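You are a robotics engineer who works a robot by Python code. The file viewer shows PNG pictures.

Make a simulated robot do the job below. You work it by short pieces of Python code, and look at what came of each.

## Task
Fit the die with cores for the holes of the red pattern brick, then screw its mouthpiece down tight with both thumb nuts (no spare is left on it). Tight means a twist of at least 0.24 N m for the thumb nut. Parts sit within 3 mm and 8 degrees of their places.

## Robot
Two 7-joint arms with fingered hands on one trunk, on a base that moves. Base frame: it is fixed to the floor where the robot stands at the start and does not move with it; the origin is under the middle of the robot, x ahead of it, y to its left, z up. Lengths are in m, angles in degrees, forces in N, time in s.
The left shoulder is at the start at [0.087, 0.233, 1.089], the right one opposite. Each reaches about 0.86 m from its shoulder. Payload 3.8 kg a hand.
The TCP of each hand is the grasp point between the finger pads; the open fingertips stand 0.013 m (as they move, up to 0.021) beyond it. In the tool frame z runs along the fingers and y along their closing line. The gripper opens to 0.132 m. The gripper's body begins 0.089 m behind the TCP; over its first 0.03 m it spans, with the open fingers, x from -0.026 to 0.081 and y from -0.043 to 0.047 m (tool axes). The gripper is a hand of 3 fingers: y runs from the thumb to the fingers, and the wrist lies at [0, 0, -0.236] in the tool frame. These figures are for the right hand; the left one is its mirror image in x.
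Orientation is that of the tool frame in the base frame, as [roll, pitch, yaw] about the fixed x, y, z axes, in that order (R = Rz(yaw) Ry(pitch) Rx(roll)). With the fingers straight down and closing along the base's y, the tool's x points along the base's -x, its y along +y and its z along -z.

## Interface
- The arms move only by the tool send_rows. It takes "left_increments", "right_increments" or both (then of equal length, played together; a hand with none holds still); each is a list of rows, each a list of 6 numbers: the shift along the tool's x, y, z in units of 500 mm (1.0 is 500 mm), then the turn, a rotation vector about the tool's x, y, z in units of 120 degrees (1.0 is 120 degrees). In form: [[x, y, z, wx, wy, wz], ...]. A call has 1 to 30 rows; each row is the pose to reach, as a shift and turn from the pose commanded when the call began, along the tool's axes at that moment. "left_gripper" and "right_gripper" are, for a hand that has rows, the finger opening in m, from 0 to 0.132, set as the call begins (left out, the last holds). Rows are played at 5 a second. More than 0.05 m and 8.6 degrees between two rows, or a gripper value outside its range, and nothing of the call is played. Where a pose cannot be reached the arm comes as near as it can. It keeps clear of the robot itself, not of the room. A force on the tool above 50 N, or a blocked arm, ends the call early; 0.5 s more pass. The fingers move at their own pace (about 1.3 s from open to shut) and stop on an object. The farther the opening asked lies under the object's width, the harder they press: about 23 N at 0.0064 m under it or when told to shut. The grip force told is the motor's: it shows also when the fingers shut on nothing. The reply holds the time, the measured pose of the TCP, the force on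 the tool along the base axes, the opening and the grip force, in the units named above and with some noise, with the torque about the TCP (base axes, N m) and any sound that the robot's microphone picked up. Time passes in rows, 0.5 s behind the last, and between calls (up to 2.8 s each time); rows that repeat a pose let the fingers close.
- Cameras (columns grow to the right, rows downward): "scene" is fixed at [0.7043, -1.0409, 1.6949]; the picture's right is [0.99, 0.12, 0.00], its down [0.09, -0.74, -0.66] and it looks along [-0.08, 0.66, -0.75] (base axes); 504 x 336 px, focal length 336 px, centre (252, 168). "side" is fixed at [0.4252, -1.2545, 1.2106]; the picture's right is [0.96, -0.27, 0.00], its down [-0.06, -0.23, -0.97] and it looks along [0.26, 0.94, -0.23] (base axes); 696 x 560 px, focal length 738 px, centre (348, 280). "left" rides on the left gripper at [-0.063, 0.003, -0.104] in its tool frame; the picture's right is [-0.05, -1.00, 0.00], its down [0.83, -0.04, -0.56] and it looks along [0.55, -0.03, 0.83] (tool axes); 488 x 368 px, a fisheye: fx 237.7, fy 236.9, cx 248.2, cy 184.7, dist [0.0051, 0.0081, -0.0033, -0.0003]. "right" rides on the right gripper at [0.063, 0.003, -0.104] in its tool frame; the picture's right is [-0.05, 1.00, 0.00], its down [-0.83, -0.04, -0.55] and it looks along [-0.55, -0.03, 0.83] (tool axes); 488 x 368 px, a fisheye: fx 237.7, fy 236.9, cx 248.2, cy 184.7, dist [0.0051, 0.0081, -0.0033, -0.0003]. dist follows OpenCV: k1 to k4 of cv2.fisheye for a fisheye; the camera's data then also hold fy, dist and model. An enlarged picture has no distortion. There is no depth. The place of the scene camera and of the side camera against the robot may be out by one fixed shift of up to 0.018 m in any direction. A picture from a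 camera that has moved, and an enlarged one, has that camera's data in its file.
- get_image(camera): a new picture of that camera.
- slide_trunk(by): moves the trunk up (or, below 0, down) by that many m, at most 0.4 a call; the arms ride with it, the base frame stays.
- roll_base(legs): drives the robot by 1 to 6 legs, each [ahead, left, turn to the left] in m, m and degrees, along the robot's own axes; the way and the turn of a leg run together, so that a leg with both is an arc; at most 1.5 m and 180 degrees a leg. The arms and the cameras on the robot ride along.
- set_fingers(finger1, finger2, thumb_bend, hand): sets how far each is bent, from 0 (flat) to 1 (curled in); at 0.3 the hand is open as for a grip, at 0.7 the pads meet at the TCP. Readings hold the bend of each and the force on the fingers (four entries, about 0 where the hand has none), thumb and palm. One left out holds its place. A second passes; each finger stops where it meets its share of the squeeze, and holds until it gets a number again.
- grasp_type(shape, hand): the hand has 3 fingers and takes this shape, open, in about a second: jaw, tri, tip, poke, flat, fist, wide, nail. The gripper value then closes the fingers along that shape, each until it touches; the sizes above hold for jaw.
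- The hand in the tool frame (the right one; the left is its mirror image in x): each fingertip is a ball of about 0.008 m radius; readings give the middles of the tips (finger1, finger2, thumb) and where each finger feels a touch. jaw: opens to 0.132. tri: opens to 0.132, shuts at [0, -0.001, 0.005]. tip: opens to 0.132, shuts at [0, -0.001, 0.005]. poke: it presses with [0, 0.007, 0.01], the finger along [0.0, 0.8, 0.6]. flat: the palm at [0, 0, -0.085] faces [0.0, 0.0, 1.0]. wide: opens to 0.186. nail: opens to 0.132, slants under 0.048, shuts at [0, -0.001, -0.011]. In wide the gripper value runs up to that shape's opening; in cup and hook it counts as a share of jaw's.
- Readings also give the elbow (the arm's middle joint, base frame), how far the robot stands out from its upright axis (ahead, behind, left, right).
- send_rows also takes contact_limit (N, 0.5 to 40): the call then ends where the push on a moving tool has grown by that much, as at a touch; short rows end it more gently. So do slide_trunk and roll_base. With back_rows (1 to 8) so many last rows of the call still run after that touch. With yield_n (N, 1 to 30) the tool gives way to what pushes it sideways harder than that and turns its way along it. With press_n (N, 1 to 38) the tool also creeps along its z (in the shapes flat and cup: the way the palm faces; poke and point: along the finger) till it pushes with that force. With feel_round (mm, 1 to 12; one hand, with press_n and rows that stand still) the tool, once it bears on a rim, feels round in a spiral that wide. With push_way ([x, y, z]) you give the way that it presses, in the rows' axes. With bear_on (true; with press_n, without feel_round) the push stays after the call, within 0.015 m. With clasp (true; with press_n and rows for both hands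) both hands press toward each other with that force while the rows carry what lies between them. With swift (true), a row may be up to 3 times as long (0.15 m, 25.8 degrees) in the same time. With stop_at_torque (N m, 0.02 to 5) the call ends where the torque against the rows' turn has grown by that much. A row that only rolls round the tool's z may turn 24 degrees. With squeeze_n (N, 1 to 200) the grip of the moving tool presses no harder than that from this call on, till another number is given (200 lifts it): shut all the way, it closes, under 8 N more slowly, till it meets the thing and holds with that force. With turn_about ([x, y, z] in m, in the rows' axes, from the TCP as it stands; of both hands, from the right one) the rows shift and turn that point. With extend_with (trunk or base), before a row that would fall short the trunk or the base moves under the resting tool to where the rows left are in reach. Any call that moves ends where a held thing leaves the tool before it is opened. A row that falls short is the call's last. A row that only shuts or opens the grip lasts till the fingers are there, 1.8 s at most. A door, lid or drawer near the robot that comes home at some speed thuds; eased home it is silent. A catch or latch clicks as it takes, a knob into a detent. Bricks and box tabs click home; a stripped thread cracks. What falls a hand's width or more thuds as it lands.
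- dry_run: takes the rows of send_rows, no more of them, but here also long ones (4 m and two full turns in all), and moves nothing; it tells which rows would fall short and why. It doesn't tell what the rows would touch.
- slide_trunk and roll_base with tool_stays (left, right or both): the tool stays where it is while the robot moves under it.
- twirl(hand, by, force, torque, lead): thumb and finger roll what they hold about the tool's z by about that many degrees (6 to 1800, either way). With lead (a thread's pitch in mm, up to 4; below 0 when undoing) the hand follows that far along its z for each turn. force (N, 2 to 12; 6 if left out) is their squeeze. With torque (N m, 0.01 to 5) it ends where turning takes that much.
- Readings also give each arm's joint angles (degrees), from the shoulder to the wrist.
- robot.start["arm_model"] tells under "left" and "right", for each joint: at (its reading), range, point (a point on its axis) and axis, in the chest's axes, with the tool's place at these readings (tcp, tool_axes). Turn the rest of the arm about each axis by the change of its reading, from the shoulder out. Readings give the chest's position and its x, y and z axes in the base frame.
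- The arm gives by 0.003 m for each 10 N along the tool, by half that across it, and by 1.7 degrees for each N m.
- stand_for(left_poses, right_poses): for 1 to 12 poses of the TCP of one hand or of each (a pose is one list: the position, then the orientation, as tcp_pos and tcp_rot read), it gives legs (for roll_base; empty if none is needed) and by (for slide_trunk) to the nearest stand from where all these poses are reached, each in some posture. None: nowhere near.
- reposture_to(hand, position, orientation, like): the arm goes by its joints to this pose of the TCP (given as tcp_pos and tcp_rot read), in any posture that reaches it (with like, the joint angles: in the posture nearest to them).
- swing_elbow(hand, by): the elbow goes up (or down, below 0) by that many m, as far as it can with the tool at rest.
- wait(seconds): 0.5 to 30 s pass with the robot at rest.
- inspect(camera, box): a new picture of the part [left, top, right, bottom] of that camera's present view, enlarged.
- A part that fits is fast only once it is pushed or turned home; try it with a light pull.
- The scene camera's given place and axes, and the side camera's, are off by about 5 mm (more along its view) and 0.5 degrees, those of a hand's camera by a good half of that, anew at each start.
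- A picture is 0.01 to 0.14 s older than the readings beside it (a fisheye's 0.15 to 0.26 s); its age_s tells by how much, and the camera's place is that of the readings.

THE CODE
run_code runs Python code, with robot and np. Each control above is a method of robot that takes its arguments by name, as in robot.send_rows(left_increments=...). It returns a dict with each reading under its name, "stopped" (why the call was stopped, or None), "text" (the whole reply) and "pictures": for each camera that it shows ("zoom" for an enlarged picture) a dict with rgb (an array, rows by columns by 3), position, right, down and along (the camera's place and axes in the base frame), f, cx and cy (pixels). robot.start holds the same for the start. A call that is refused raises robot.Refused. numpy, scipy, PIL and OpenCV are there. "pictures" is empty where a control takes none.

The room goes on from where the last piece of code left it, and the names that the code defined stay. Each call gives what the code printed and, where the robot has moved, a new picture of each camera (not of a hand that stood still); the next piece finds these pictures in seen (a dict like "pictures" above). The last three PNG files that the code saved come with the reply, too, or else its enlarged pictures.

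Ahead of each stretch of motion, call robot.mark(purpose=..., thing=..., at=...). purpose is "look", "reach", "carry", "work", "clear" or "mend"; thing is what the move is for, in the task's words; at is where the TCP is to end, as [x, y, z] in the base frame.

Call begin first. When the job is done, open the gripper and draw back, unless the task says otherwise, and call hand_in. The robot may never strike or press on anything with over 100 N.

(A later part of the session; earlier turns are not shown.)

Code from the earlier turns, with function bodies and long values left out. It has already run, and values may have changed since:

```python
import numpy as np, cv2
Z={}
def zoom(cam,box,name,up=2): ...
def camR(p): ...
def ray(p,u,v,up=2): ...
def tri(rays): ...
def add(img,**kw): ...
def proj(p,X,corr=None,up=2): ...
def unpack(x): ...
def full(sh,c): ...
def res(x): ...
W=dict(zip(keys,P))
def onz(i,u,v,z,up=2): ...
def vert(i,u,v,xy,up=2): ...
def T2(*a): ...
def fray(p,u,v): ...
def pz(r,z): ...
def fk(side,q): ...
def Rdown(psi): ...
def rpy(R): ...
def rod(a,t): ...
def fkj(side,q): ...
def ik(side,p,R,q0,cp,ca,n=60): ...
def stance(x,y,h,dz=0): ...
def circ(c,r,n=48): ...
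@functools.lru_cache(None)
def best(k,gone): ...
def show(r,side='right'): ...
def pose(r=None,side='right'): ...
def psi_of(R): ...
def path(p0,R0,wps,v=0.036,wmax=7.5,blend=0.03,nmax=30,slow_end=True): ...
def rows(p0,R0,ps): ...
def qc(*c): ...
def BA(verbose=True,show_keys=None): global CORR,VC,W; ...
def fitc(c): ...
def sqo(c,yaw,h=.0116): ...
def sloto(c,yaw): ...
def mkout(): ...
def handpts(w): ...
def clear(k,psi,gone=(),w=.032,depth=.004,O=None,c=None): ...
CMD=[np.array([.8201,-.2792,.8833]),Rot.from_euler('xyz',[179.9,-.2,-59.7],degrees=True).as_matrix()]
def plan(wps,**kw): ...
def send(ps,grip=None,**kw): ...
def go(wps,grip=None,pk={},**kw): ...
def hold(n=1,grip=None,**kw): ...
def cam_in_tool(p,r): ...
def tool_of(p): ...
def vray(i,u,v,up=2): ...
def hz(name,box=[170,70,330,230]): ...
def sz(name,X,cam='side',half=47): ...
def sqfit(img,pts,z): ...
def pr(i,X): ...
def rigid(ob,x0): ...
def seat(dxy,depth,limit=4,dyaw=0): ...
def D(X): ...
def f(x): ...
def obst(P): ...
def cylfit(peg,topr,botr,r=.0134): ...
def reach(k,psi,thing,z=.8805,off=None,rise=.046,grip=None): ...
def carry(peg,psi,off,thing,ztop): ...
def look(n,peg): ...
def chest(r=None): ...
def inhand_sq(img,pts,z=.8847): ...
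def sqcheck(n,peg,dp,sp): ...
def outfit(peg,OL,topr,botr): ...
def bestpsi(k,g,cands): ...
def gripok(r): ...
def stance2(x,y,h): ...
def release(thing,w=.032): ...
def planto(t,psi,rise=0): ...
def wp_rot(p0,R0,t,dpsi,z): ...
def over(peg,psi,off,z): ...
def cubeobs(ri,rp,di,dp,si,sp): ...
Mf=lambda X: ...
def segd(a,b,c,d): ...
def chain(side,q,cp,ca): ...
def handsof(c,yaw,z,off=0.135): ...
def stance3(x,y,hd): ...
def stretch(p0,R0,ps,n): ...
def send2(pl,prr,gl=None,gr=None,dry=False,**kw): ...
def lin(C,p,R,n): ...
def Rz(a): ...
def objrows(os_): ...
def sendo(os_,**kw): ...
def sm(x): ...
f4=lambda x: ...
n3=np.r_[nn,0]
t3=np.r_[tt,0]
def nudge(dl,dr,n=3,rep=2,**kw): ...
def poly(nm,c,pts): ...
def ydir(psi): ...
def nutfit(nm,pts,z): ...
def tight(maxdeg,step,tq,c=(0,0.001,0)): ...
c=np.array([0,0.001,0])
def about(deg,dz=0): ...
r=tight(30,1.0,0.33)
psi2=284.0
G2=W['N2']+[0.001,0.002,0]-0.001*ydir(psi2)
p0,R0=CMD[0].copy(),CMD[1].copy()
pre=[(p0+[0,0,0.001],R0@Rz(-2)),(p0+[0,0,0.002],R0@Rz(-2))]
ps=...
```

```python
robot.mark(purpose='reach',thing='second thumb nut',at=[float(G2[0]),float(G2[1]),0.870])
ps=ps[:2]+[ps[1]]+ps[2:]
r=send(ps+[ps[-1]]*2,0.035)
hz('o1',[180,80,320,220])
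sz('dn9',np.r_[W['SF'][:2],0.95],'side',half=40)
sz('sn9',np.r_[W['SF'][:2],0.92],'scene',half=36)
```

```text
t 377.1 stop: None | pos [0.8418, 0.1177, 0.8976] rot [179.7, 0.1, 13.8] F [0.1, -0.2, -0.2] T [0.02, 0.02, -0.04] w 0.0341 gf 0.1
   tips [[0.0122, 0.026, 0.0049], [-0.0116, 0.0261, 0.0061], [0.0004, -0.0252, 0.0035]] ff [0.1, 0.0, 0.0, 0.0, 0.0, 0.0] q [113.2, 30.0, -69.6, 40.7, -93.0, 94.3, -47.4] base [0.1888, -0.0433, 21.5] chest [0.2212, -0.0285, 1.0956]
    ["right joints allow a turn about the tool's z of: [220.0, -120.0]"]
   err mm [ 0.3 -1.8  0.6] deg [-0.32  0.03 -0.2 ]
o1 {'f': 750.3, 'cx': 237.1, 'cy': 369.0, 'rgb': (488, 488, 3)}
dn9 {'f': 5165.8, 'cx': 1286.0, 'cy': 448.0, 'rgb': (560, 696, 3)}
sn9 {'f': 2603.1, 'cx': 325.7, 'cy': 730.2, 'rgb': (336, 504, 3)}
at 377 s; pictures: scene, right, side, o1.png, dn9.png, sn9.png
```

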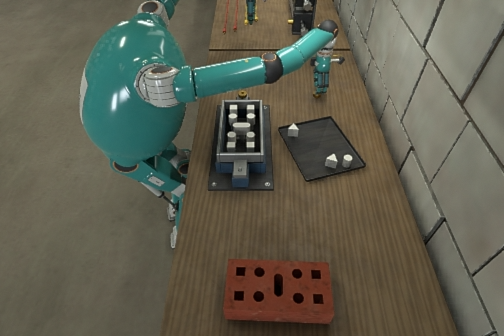

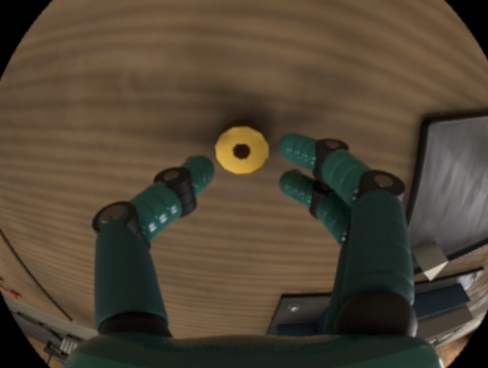

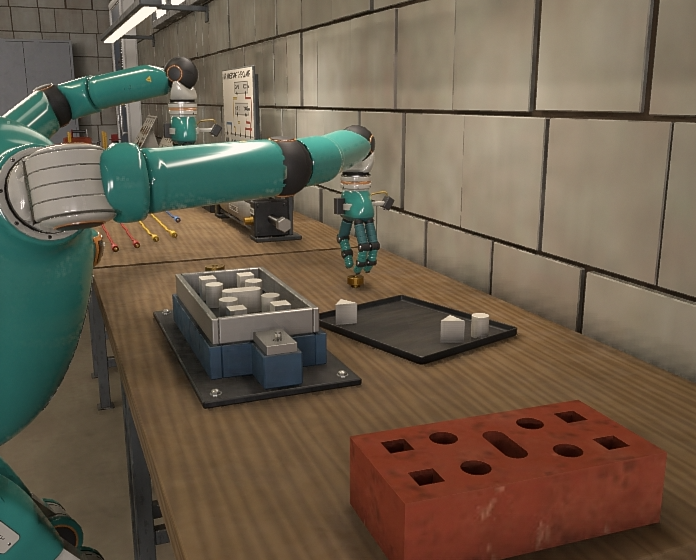

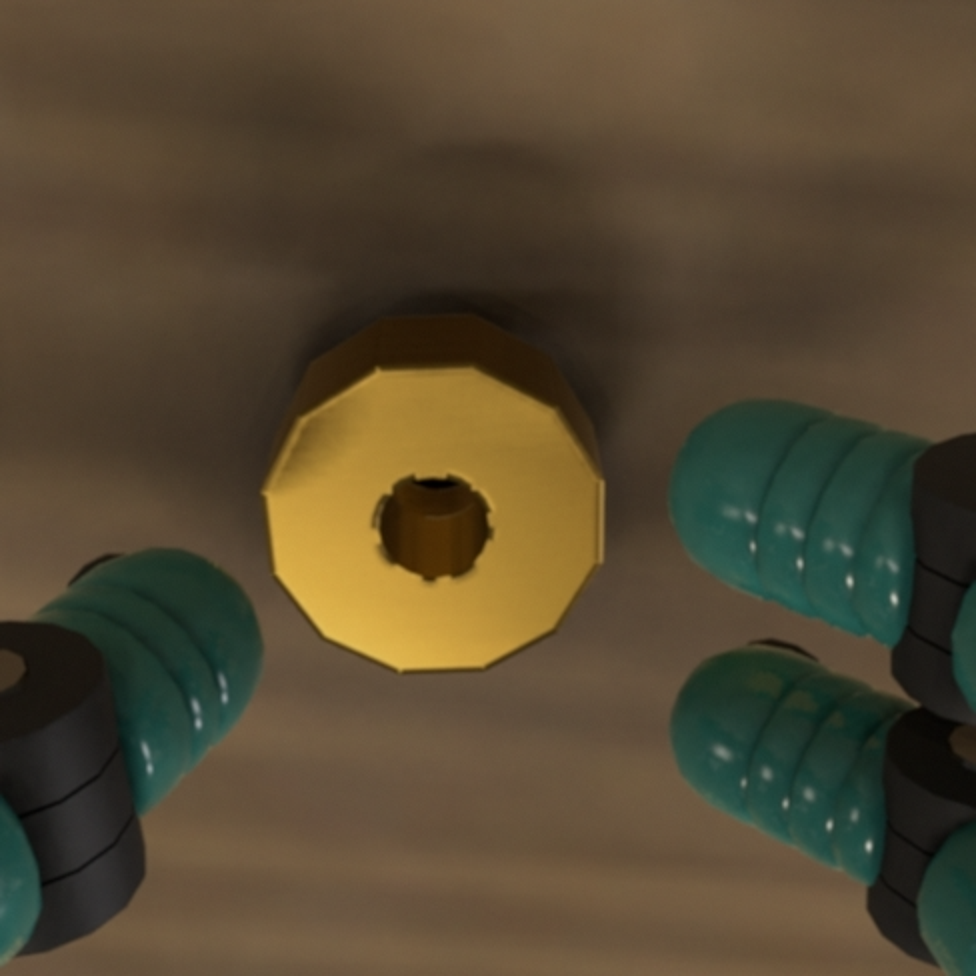

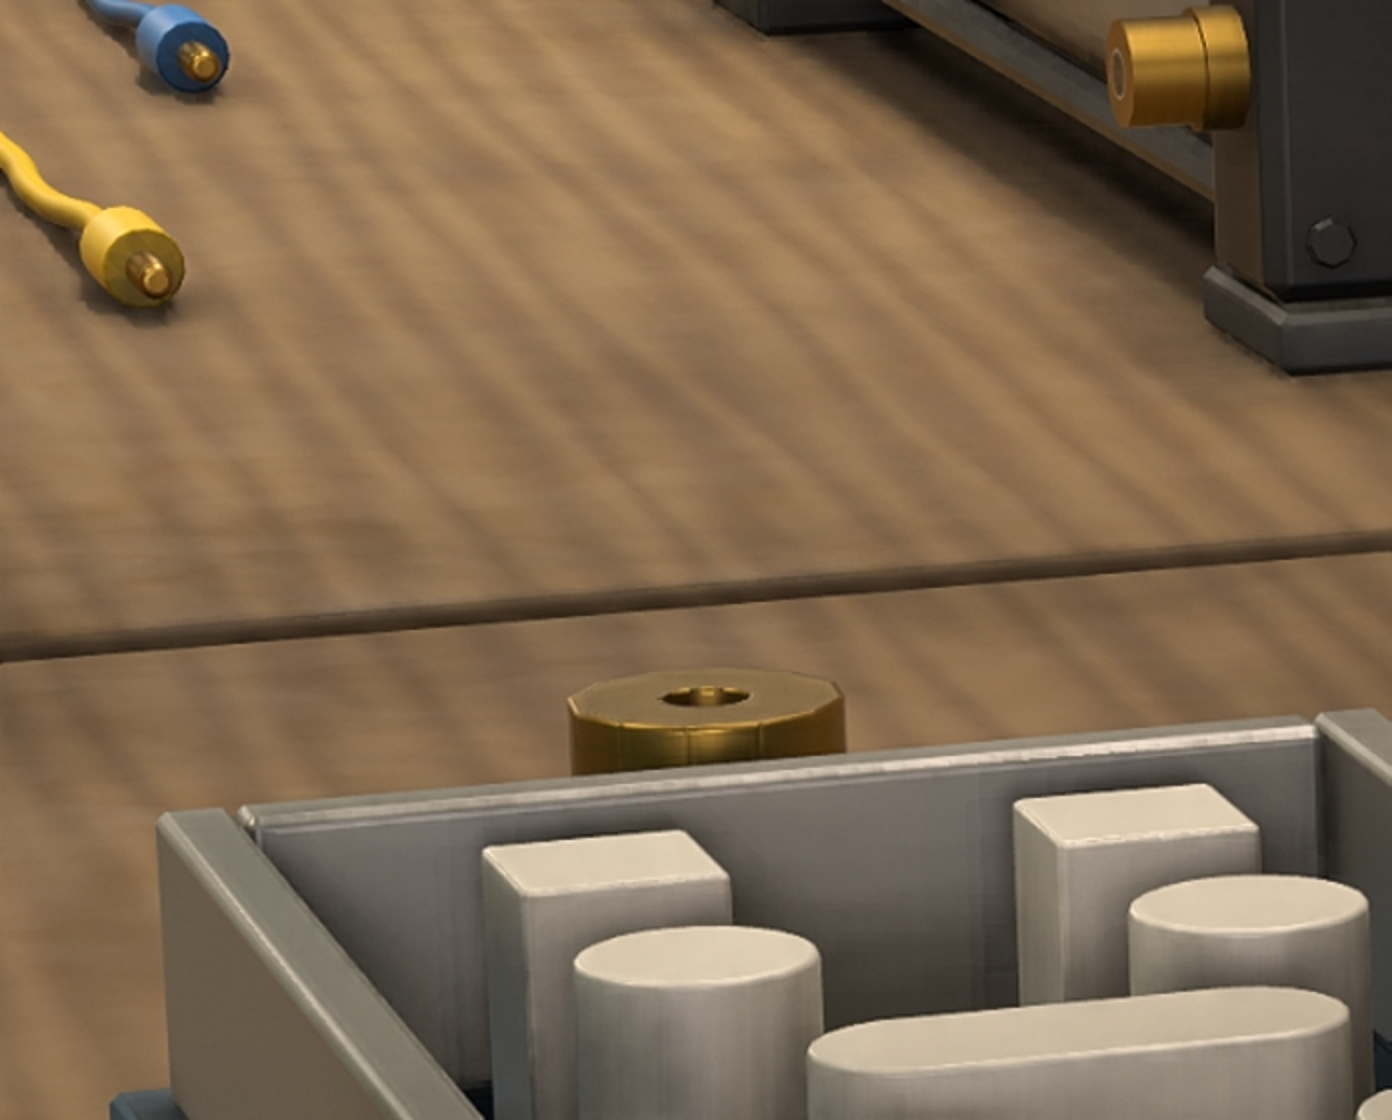

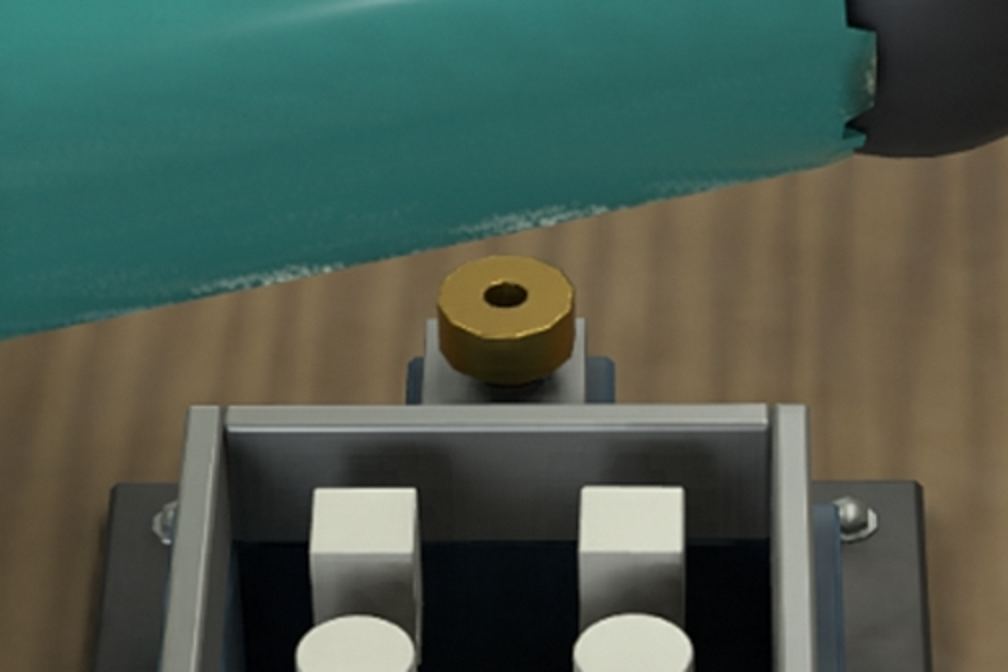

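```python
ptso=[(378,369),(474,367),(557,407),(603,481),(603,563),(557,631),(486,669),(400,673),(323,638),(273,576),(264,494),(298,418)]
p_,R_=tool_of(Z['o1']);print(p_)
for z in (0.866,0.868,0.870):
    C,rad,an,ct=nutfit('o1',ptso,z);print(z,C,round(rad*1000,2),round(an,1),f4(ct))
print(psi_of(R_))
```

```text
[0.8417 0.1183 0.8969]
0.866 [0.8409 0.122  0.866 ] 16.94 13.2 [ 0.  -3.9 30.9]
0.868 [0.8418 0.1221 0.868 ] 16.68 13.2 [ 1.  -3.8 28.9]
0.87 [0.8428 0.1223 0.87  ] 16.43 13.2 [ 1.9 -3.7 26.9]
283.87385716184247
at 377 s; pictures: none, as the robot has not moved
```

```python
R=Rdown(283.4);p=CMD[0]+CMD[1]@[0,-0.0042,0]
ps=[(np.r_[p[:2],z],R) for z in (0.894,0.885,0.875,0.870)]
r=send(ps,0.046)
r=hold(4,0.023,squeeze_n=5);print(r.get('right_touch'))
hz('o2',[180,70,320,210])
sz('do2',W['N2'],'side',half=30)
```

```text
t 378.4 stop: None | pos [0.8416, 0.1226, 0.8699] rot [179.7, -0.1, 13.4] F [0.4, 0.1, -0.1] T [0.02, 0.02, 0.0] w 0.0456 gf 0.0
   tips [[0.0127, 0.0307, 0.0055], [-0.0125, 0.0306, 0.0064], [0.0006, -0.0323, 0.0041]] ff [0.0, 0.1, 0.0, 0.0, 0.1, 0.1] q [111.2, 28.4, -70.2, 39.3, -93.7, 91.7, -47.3] base [0.1889, -0.0433, 21.5] chest [0.2212, -0.0287, 1.0956]
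    ["right joints allow a turn about the tool's z of: [220.0, -120.0]"]
   err mm [ 1.2 -0.9 -0.1] deg [-0.27 -0.17 -0.  ]
t 380.5 stop: None | pos [0.8415, 0.1226, 0.8699] rot [179.7, 0.0, 13.4] F [0.1, -1.1, 0.1] T [-0.03, -0.01, -0.03] w 0.0278 gf 4.2
   tips [[0.012, 0.0218, 0.0053], [-0.0122, 0.0207, 0.0047], [0.0002, -0.0216, 0.0042]] ff [1.1, 1.5, 0.0, 0.0, 2.5, 0.0] q [111.2, 28.4, -70.2, 39.3, -93.7, 91.7, -47.3] base [0.1888, -0.0433, 21.5] chest [0.2212, -0.0286, 1.0956]
    ["right joints allow a turn about the tool's z of: [220.0, -120.0]"]
   err mm [ 1.1 -0.9 -0.1] deg [-0.29 -0.07  0.  ]
[[0.0086, 0.0164, 0.0061], [-0.0064, 0.0168, 0.0047], [0.0007, -0.0137, 0.0032]]
o2 {'f': 739.8, 'cx': 237.0, 'cy': 403.9, 'rgb': (488, 488, 3)}
do2 {'f': 6887.7, 'cx': 282.7, 'cy': 317.3, 'rgb': (560, 696, 3)}
at 380 s; pictures: scene, right, side, o2.png, do2.png
```

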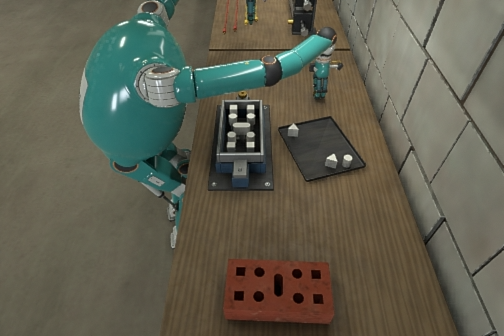

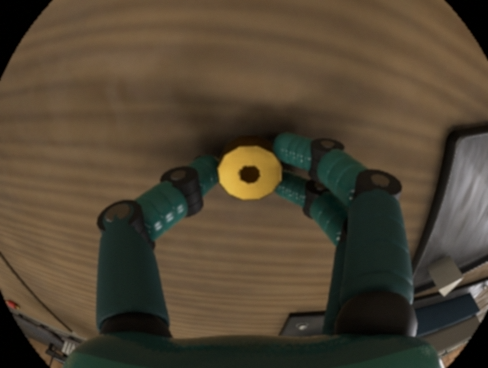

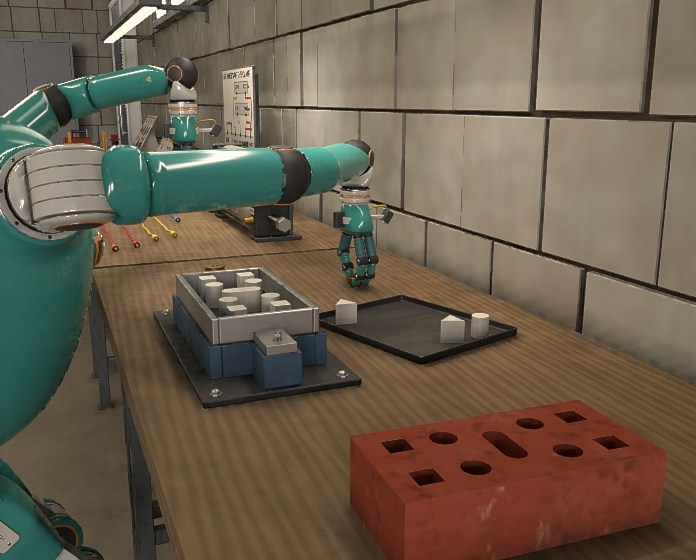

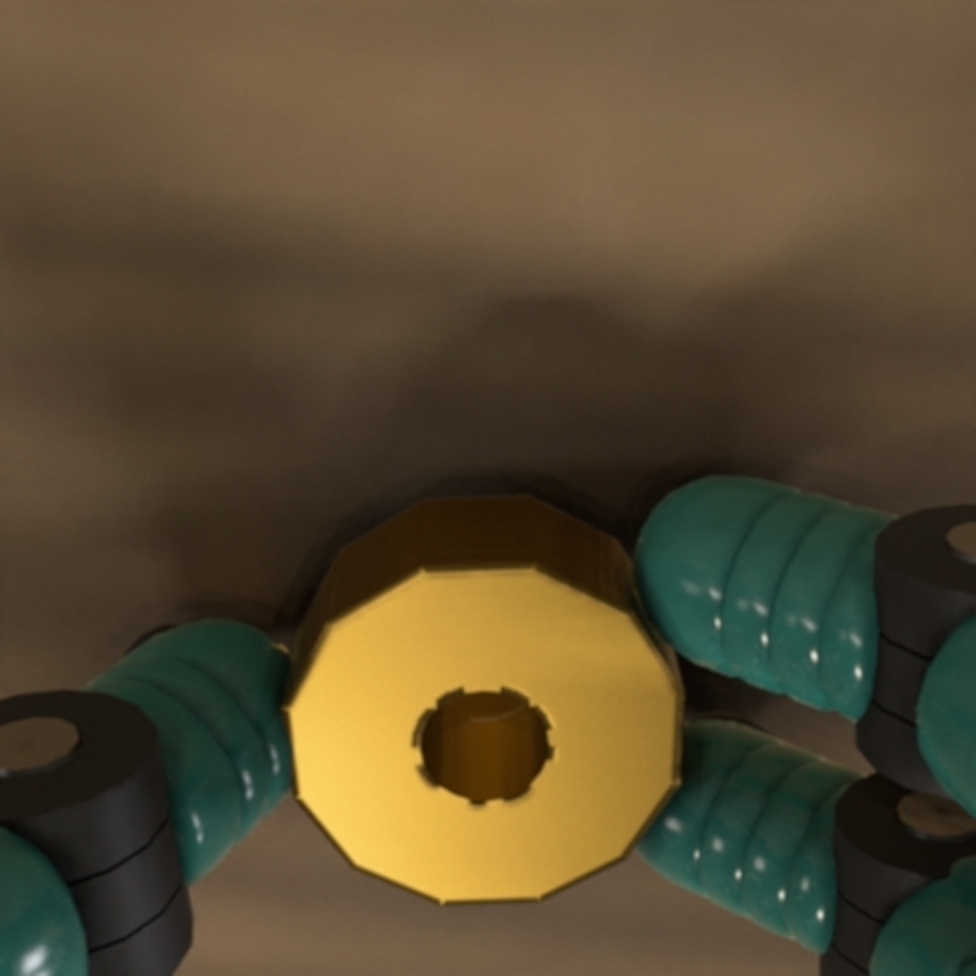

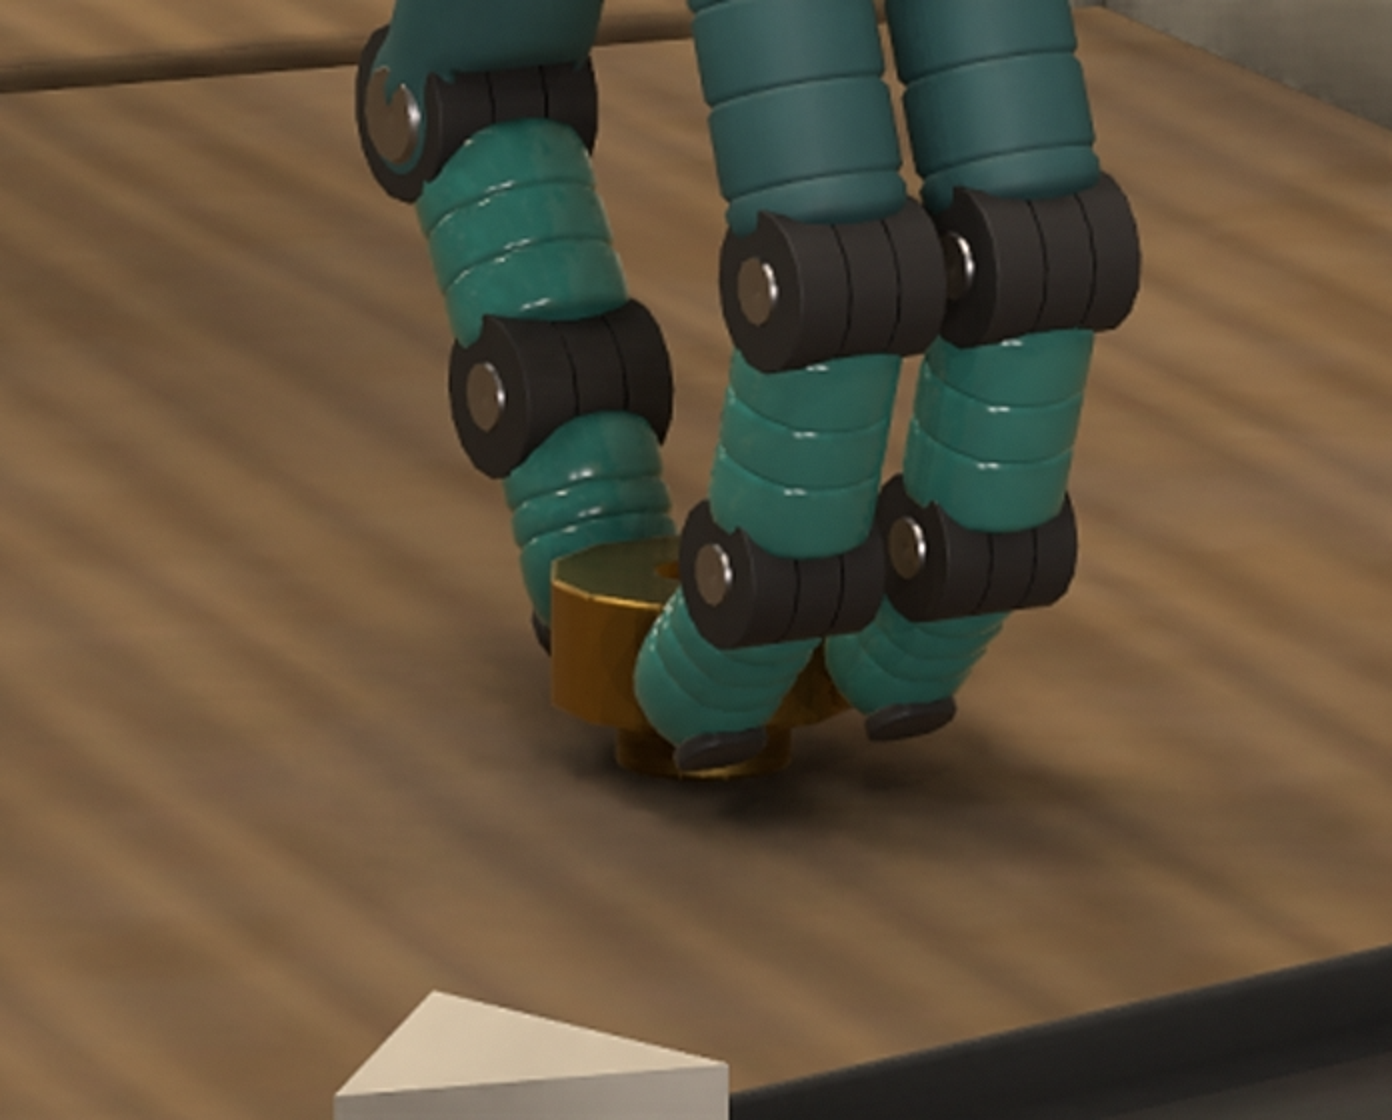

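```python
ptso2=[(423,569),(537,567),(632,615),(681,698),(680,785),(629,858),(541,900),(443,904),(354,867),(297,797),(288,710),(331,628)]
p_,R_=tool_of(Z['o2'])
for dz in (0.0,0.002,0.004):
    C,rad,an,ct=nutfit('o2',ptso2,p_[2]-dz);print(dz,C,round(rad*1000,2),round(an,1),f4(ct))
NT=np.array([0.0003,0.001,0]);psiN=255
RN=Rdown(psiN);PN=W['SN']-RN@NT
robot.mark(purpose='carry',thing='second thumb nut',at=[float(PN[0]),float(PN[1]),0.944])
rw,ps=plan([(np.r_[CMD[0][:2]-[0.002,0.002],0.925],283.4),(np.r_[0.76,-0.04,0.985],275),(np.r_[PN[:2],0.99],psiN),(np.r_[PN[:2],0.9525],psiN)],v=0.036,blend=0.03)
print(len(rw));print(np.round([np.r_[p,psi_of(R)] for p,R in ps],3))
t_=robot.dry_run(right_increments=rw)['text'];print(t_)
if t_.startswith('every'):
    r=send(ps+[ps[-1]]*2);print(r.get('right_touch'),r['right_elbow'])
    hz('o3',[170,60,340,230])
    sz('do3',W['SN']+[0,0,0.01],'side',half=47)
    sz('so3',W['SN']+[0,0,0.01],'scene',half=36)
```

```text
0.0 [0.8429 0.1221 0.8711] 16.34 12.7 [1.6 0.9 0. ]
0.002 [0.8417 0.1218 0.8691] 16.66 12.7 [0.4 0.9 2. ]
0.004 [0.8405 0.1216 0.8671] 16.97 12.7 [-0.8  0.9  4. ]
20
[[  0.84    0.123   0.881 283.4  ]
 [  0.838   0.12    0.91  283.307]
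 [  0.829   0.102   0.932 282.398]
 [  0.815   0.073   0.943 280.86 ]
 [  0.8     0.042   0.955 279.26 ]
 [  0.785   0.012   0.966 277.7  ]
 [  0.77   -0.019   0.977 276.098]
 [  0.755  -0.049   0.984 274.412]
 [  0.739  -0.081   0.986 272.5  ]
 [  0.723  -0.114   0.986 270.558]
 [  0.707  -0.145   0.987 268.665]
 [  0.691  -0.177   0.987 266.723]
 [  0.675  -0.209   0.988 264.83 ]
 [  0.659  -0.241   0.988 262.888]
 [  0.643  -0.272   0.989 260.995]
 [  0.627  -0.304   0.989 259.053]
 [  0.611  -0.336   0.989 257.16 ]
 [  0.597  -0.363   0.984 255.517]
 [  0.593  -0.371   0.963 255.   ]
 [  0.593  -0.371   0.952 255.   ]]
every row is in reach
right fingertips at the last pose, as now bent (base frame): [[0.598, -0.396, 0.949], [0.575, -0.389, 0.949], [0.598, -0.351, 0.949]]
t 385.2 stop: None | pos [0.5916, -0.3716, 0.9533] rot [179.7, 0.1, -14.9] F [-0.1, 0.2, -0.9] T [0.0, -0.03, 0.0] w 0.0258 gf 4.7
   tips [[0.012, 0.0218, 0.0053], [-0.0124, 0.0206, 0.0062], [-0.0004, -0.0209, 0.0038]] ff [2.4, 2.4, 0.1, 0.0, 4.2, 0.1] q [97.6, 142.5, -74.8, 134.8, -67.0, 80.6, -37.9] base [0.1888, -0.0433, 21.5] chest [0.222, -0.0282, 1.0947]
    ["right joints allow a turn about the tool's z of: [210.0, -140.0]"]
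   err mm [-1.1 -0.1  0.8] deg [-0.26  0.17  0.1 ]
[[0.0082, 0.0157, 0.0054], [-0.0083, 0.0163, 0.0049], [0.0018, -0.014, 0.0043]] [0.3421, -0.5273, 1.2273]
o3 {'f': 589.4, 'cx': 222.2, 'cy': 364.8, 'rgb': (488, 488, 3)}
do3 {'f': 4396.4, 'cx': 771.0, 'cy': 23.8, 'rgb': (560, 696, 3)}
so3 {'f': 2603.1, 'cx': 348.9, 'cy': 187.4, 'rgb': (336, 504, 3)}
at 385 s; pictures: scene, right, side, o3.png, do3.png, so3.png
```

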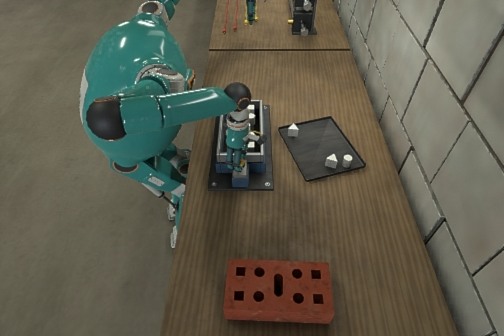

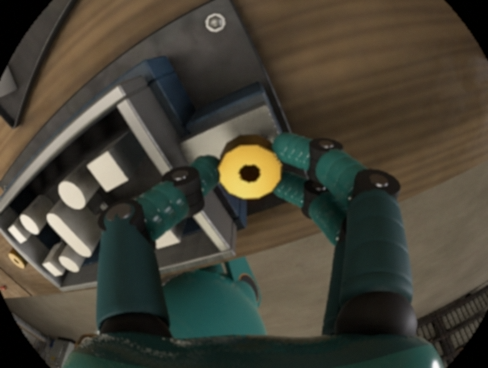

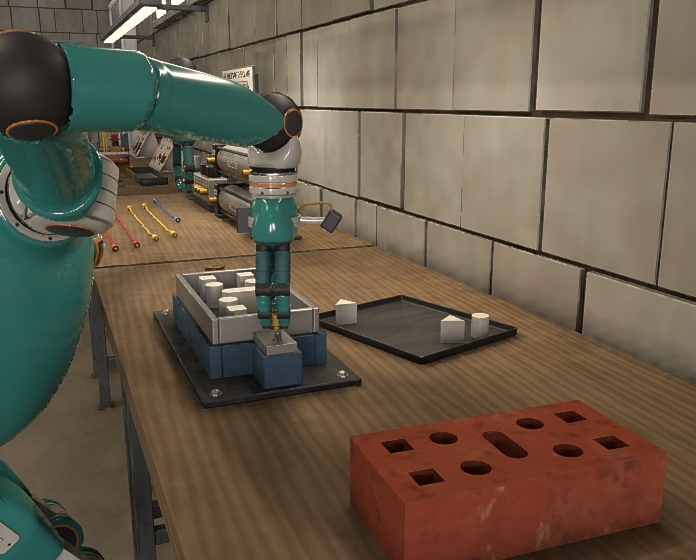

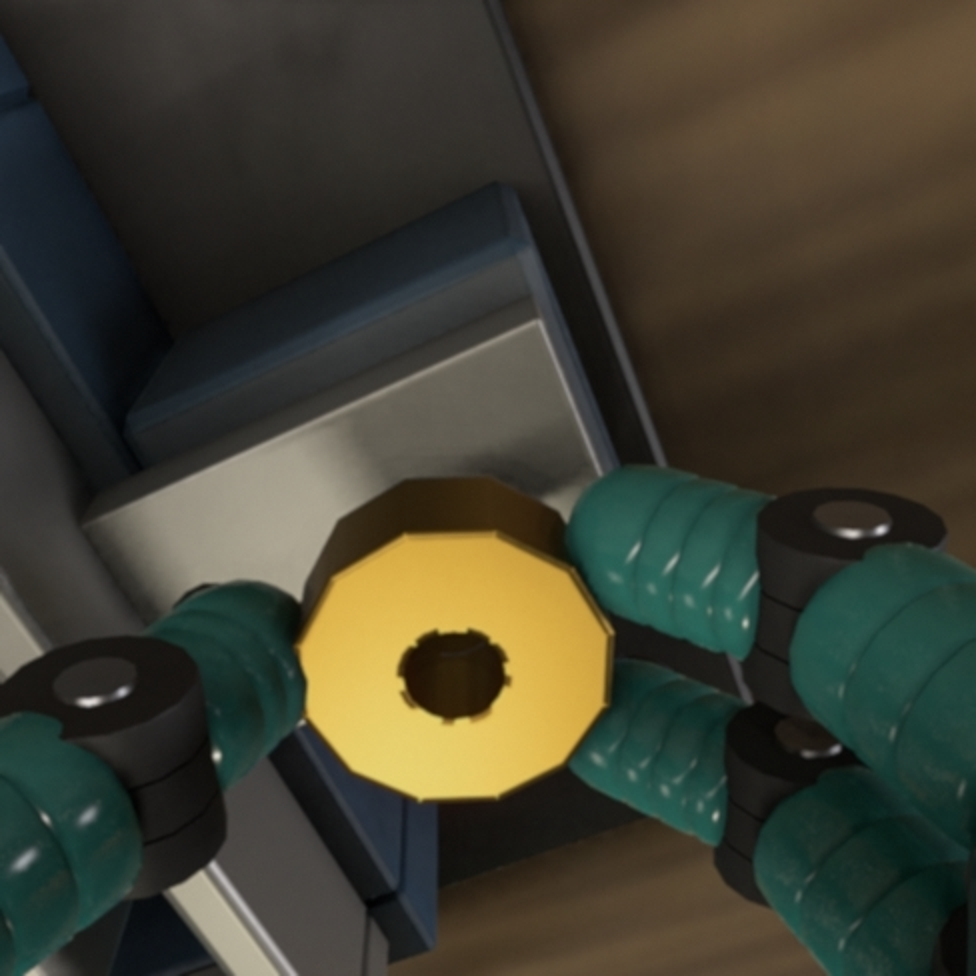

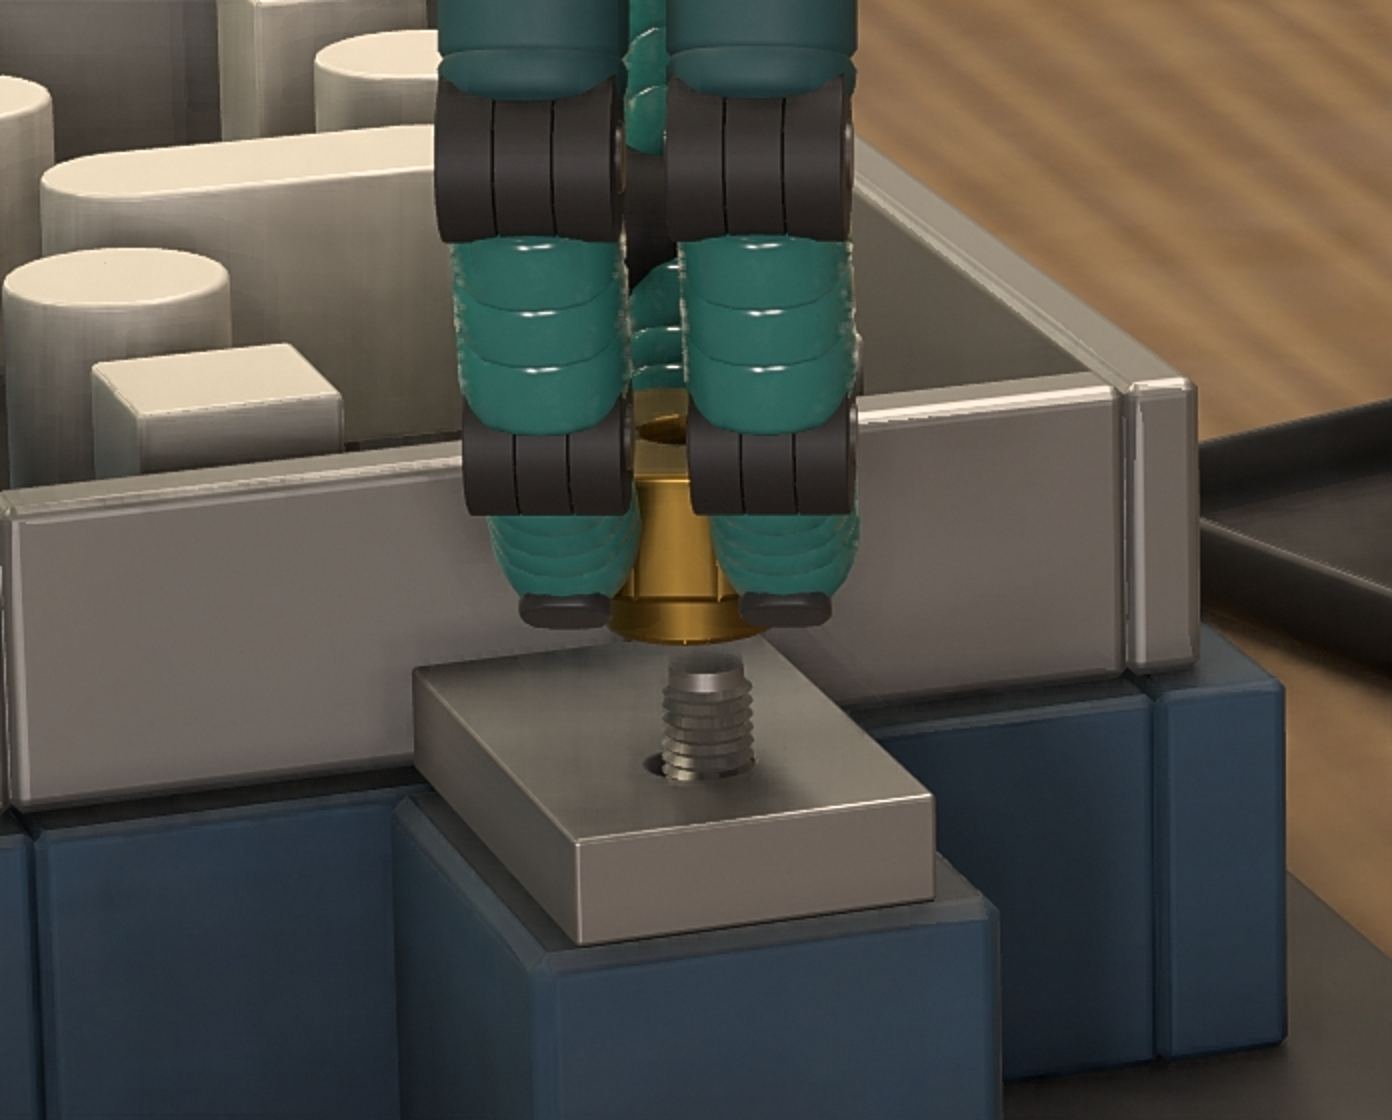

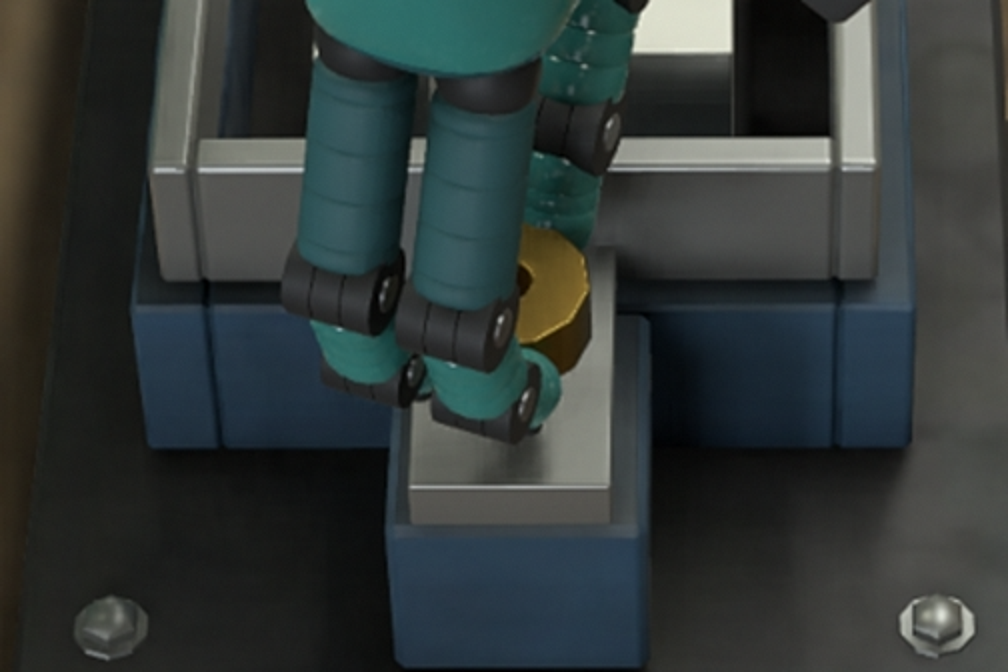

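```python
b8=onz('m8',653,294,0.8994);s8=onz('m8',500,557,0.9236);b3=onz('o3',526,251,0.8994)
print(f4(D(b8)),f4(D(s8)),f4(D(b3)),'lug',f4(D(onz('m8',663,346,0.9104))),f4(D(onz('o3',540,319,0.9104))),f4(D(onz('o3',82,526,0.9104))))
s_=b3+(s8-b8);p_,R_=tool_of(Z['o3']);print('stud in tool',f4(R_.T@(s_-p_)),p_)
pts=[(404,535),(496,533),(573,571),(613,636),(611,706),(570,763),(499,797),(420,800),(350,771),(305,716),(298,648),(332,580)]
for dz in (0.002,0.003,0.004):
    C,rad,an,ct=nutfit('o3',pts,p_[2]-dz);print(dz,f4(D(C)),round(rad*1000,2),round(an,1),f4(ct))
X,e=T2(('do3',685,429),('so3',509,280));print(f4(D(X)),e,'stud',f4(D(W['SN'])))
```

```text
[[  23.4 -207.5  899.4]] [[  -0.4 -185.7  923.6]] [[  24.  -205.8  899.4]] lug [[  19.7 -205.9  910.4]] [[  18.5 -204.7  910.4]] [[  18.7 -139.4  910.4]]
stud in tool [ 1.5  0.4 29.4] [ 0.5915 -0.371   0.953 ]
0.002 [[  -0.5 -184.5  951. ]] 16.59 14.3 [1.  1.1 2. ]
0.003 [[  -1.  -184.2  950. ]] 16.75 14.3 [0.4 1.1 3. ]
0.004 [[  -1.6 -184.   949. ]] 16.91 14.3 [-0.2  1.1  4. ]
[[  -0.7 -182.6  948.7]] [0.5 0.5] stud [[   0.  -184.7  923.6]]
at 385 s; pictures: none, as the robot has not moved
```

```python
p=CMD[0]+0.0016*n3-0.0002*t3;R=CMD[1]
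ps=[(np.r_[p[:2],z],R) for z in (0.952,0.951,0.949,0.947,0.945,0.943,0.941,0.939,0.937)]
r=send(ps,contact_limit=2.5);print(r.get('right_touch'))
hz('o4',[170,60,340,230])
sz('do4',W['SN']+[0,0,0.01],'side',half=47)
```

```text
t 387.3 stop: stopped in row 8 (right hand): the force on the tool changed by as much as was asked; the commanded pose now lies on the row's line, as far along as the tool got | pos [0.5923, -0.3714, 0.9447] rot [179.6, 0.1, -15.0] F [-0.3, 0.6, -0.4] T [0.01, 0.02, 0.01] w 0.0259 gf 5.1
   tips [[0.0119, 0.0211, 0.0049], [-0.012, 0.0203, 0.0046], [-0.0006, -0.0218, 0.003]] ff [2.6, 2.8, 0.0, 0.1, 4.8, 0.0] q [96.8, 142.1, -76.1, 135.1, -68.1, 78.9, -37.8] base [0.1889, -0.0433, 21.5] chest [0.2218, -0.0281, 1.0947]
    ["right joints allow a turn about the tool's z of: [210.0, -140.0]", "stopped in row 8 (right hand): the force on the tool changed by as much as was asked; the commanded pose now lies on the row's line, as far along as the tool got"]
[[0.0086, 0.0167, 0.0047], [-0.0083, 0.0163, 0.0048], [0.0004, -0.0152, 0.0039]]
o4 {'f': 589.4, 'cx': 222.2, 'cy': 364.8, 'rgb': (488, 488, 3)}
do4 {'f': 4396.4, 'cx': 771.0, 'cy': 23.8, 'rgb': (560, 696, 3)}
at 387 s; pictures: scene, right, side, o4.png, do4.png
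```

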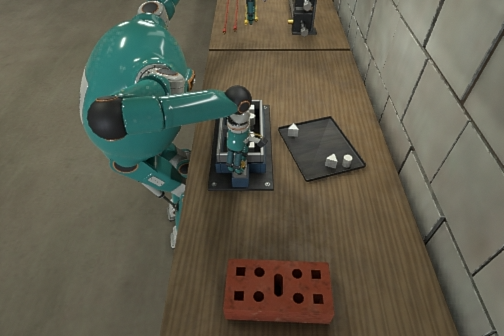

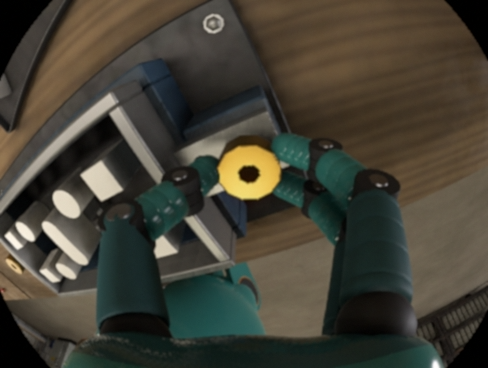

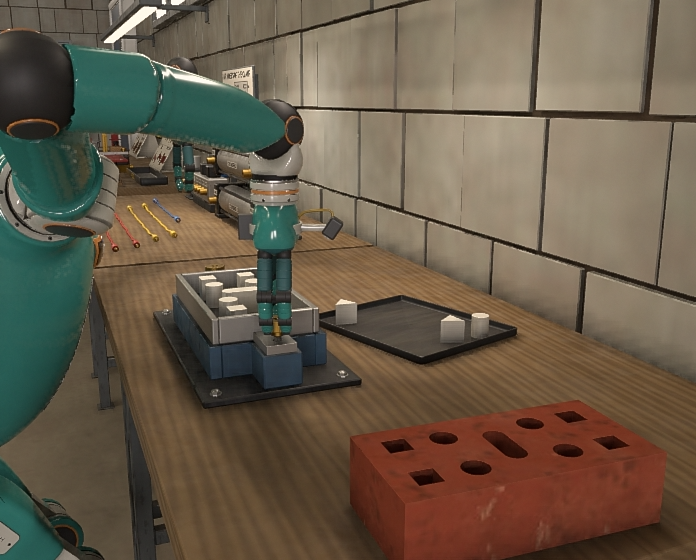

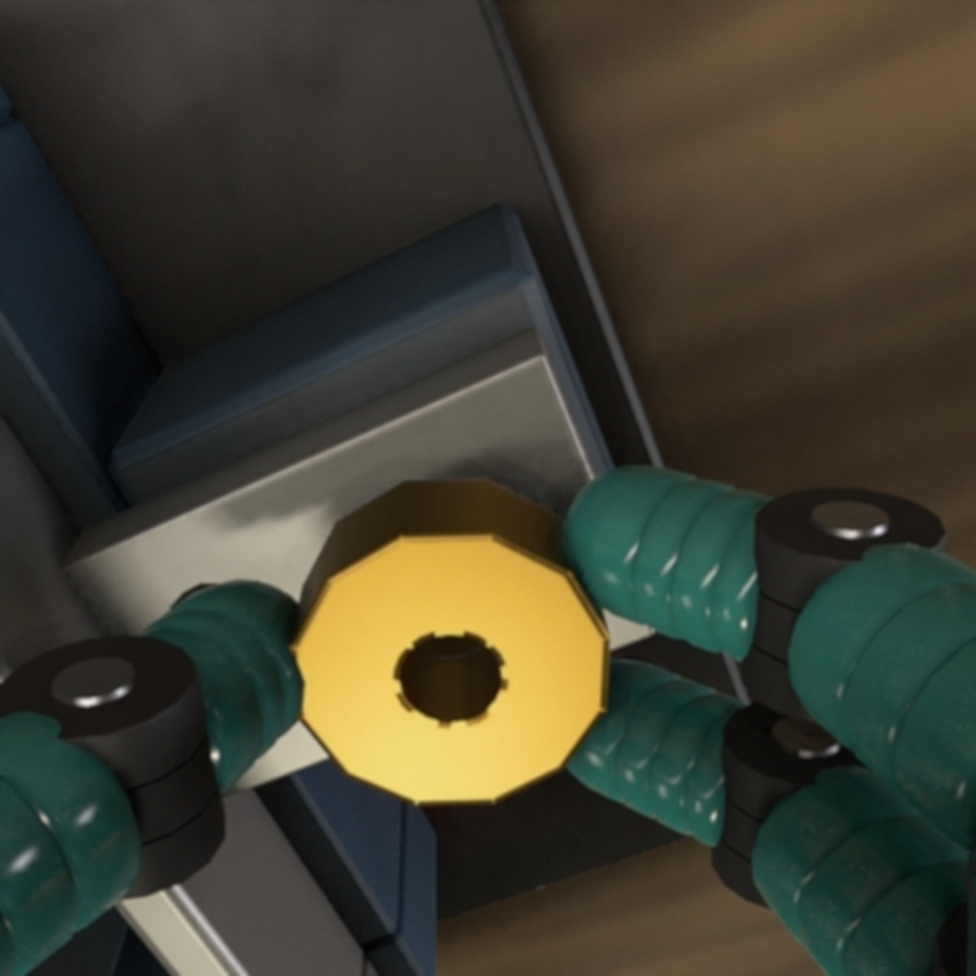

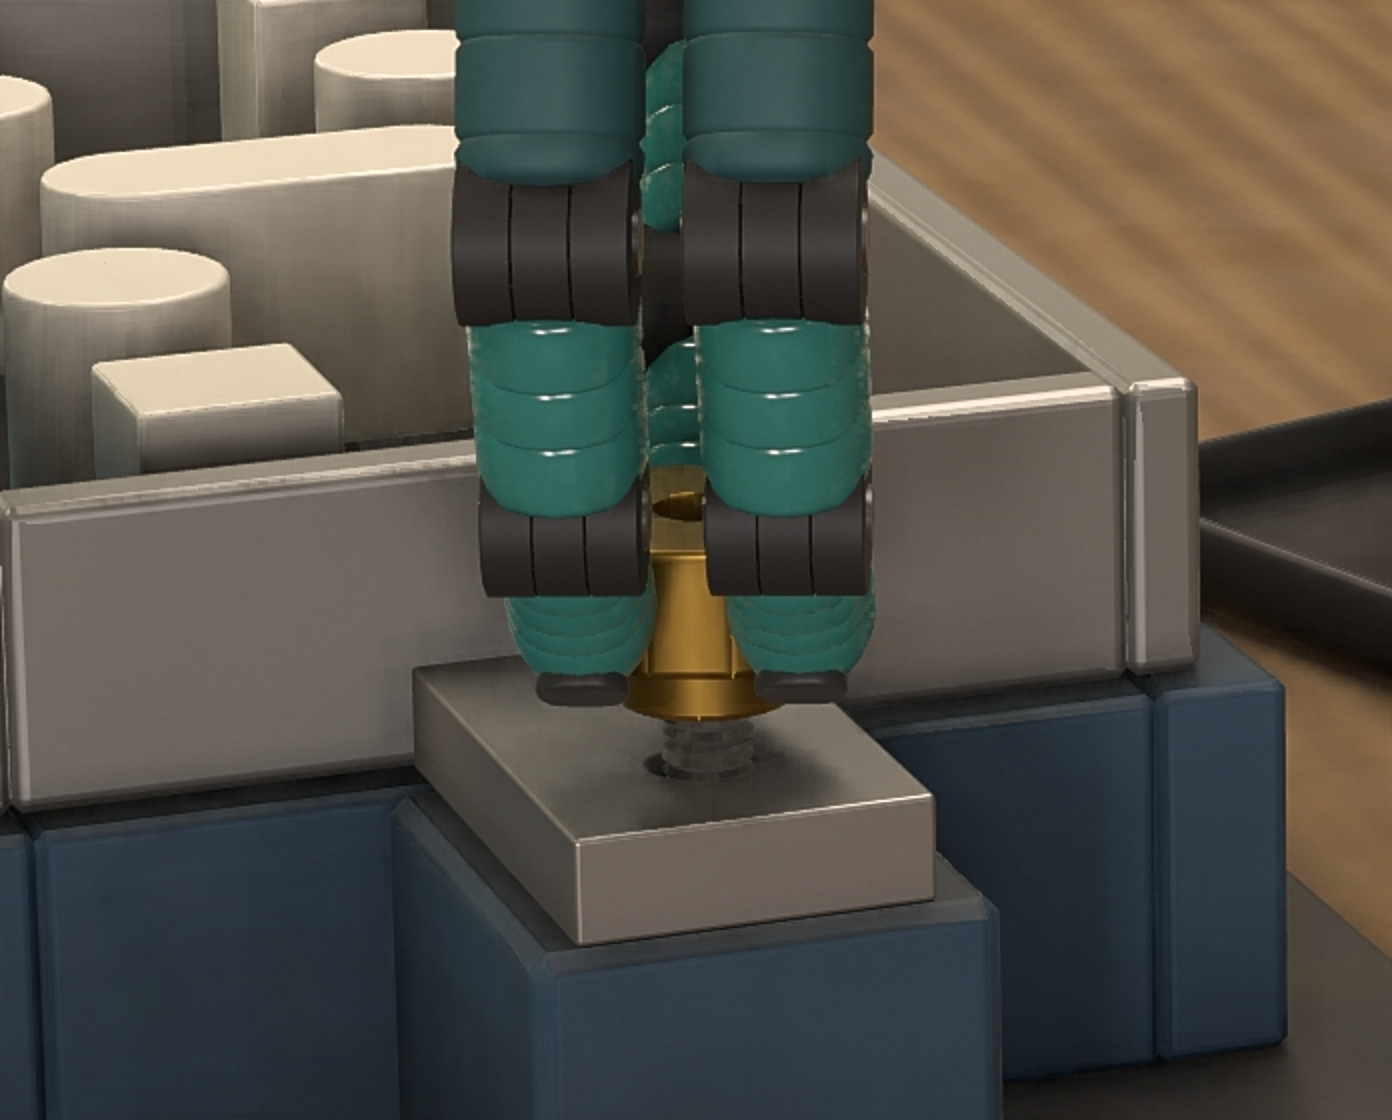

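```python
robot.mark(purpose='work',thing='second thumb nut',at=[0.5925,-0.372,0.936])
r=robot.twirl(hand='right',by=1260,force=6,torque=0.1,lead=1.2);show(r)
CMD[:]=list(pose(r))
hz('o5',[170,60,340,230])
sz('do5',W['SN']+[0,0,0.01],'side',half=47)
```

```text
t 450.2 stop: None | pos [0.5947, -0.3734, 0.9399] rot [-179.4, -1.2, 126.0] F [-0.2, 0.9, -0.6] T [0.01, 0.06, -0.01] w 0.0364 gf 0.0
   tips [[0.0118, 0.0253, 0.0049], [-0.012, 0.0252, 0.0051], [-0.0003, -0.0283, 0.0038]] ff [0.1, 0.1, 0.0, 0.0, 0.0, 0.1] q [72.1, 146.5, -63.7, 133.3, -58.4, 65.1, 172.7] base [0.1888, -0.0433, 21.5] chest [0.222, -0.0282, 1.0946]
    ['fingers rolled: 408.0', 'strokes: 11']
o5 {'f': 589.4, 'cx': 222.2, 'cy': 364.8, 'rgb': (488, 488, 3)}
do5 {'f': 4396.4, 'cx': 771.0, 'cy': 23.8, 'rgb': (560, 696, 3)}
at 450 s; pictures: scene, right, side, o5.png, do5.png
```

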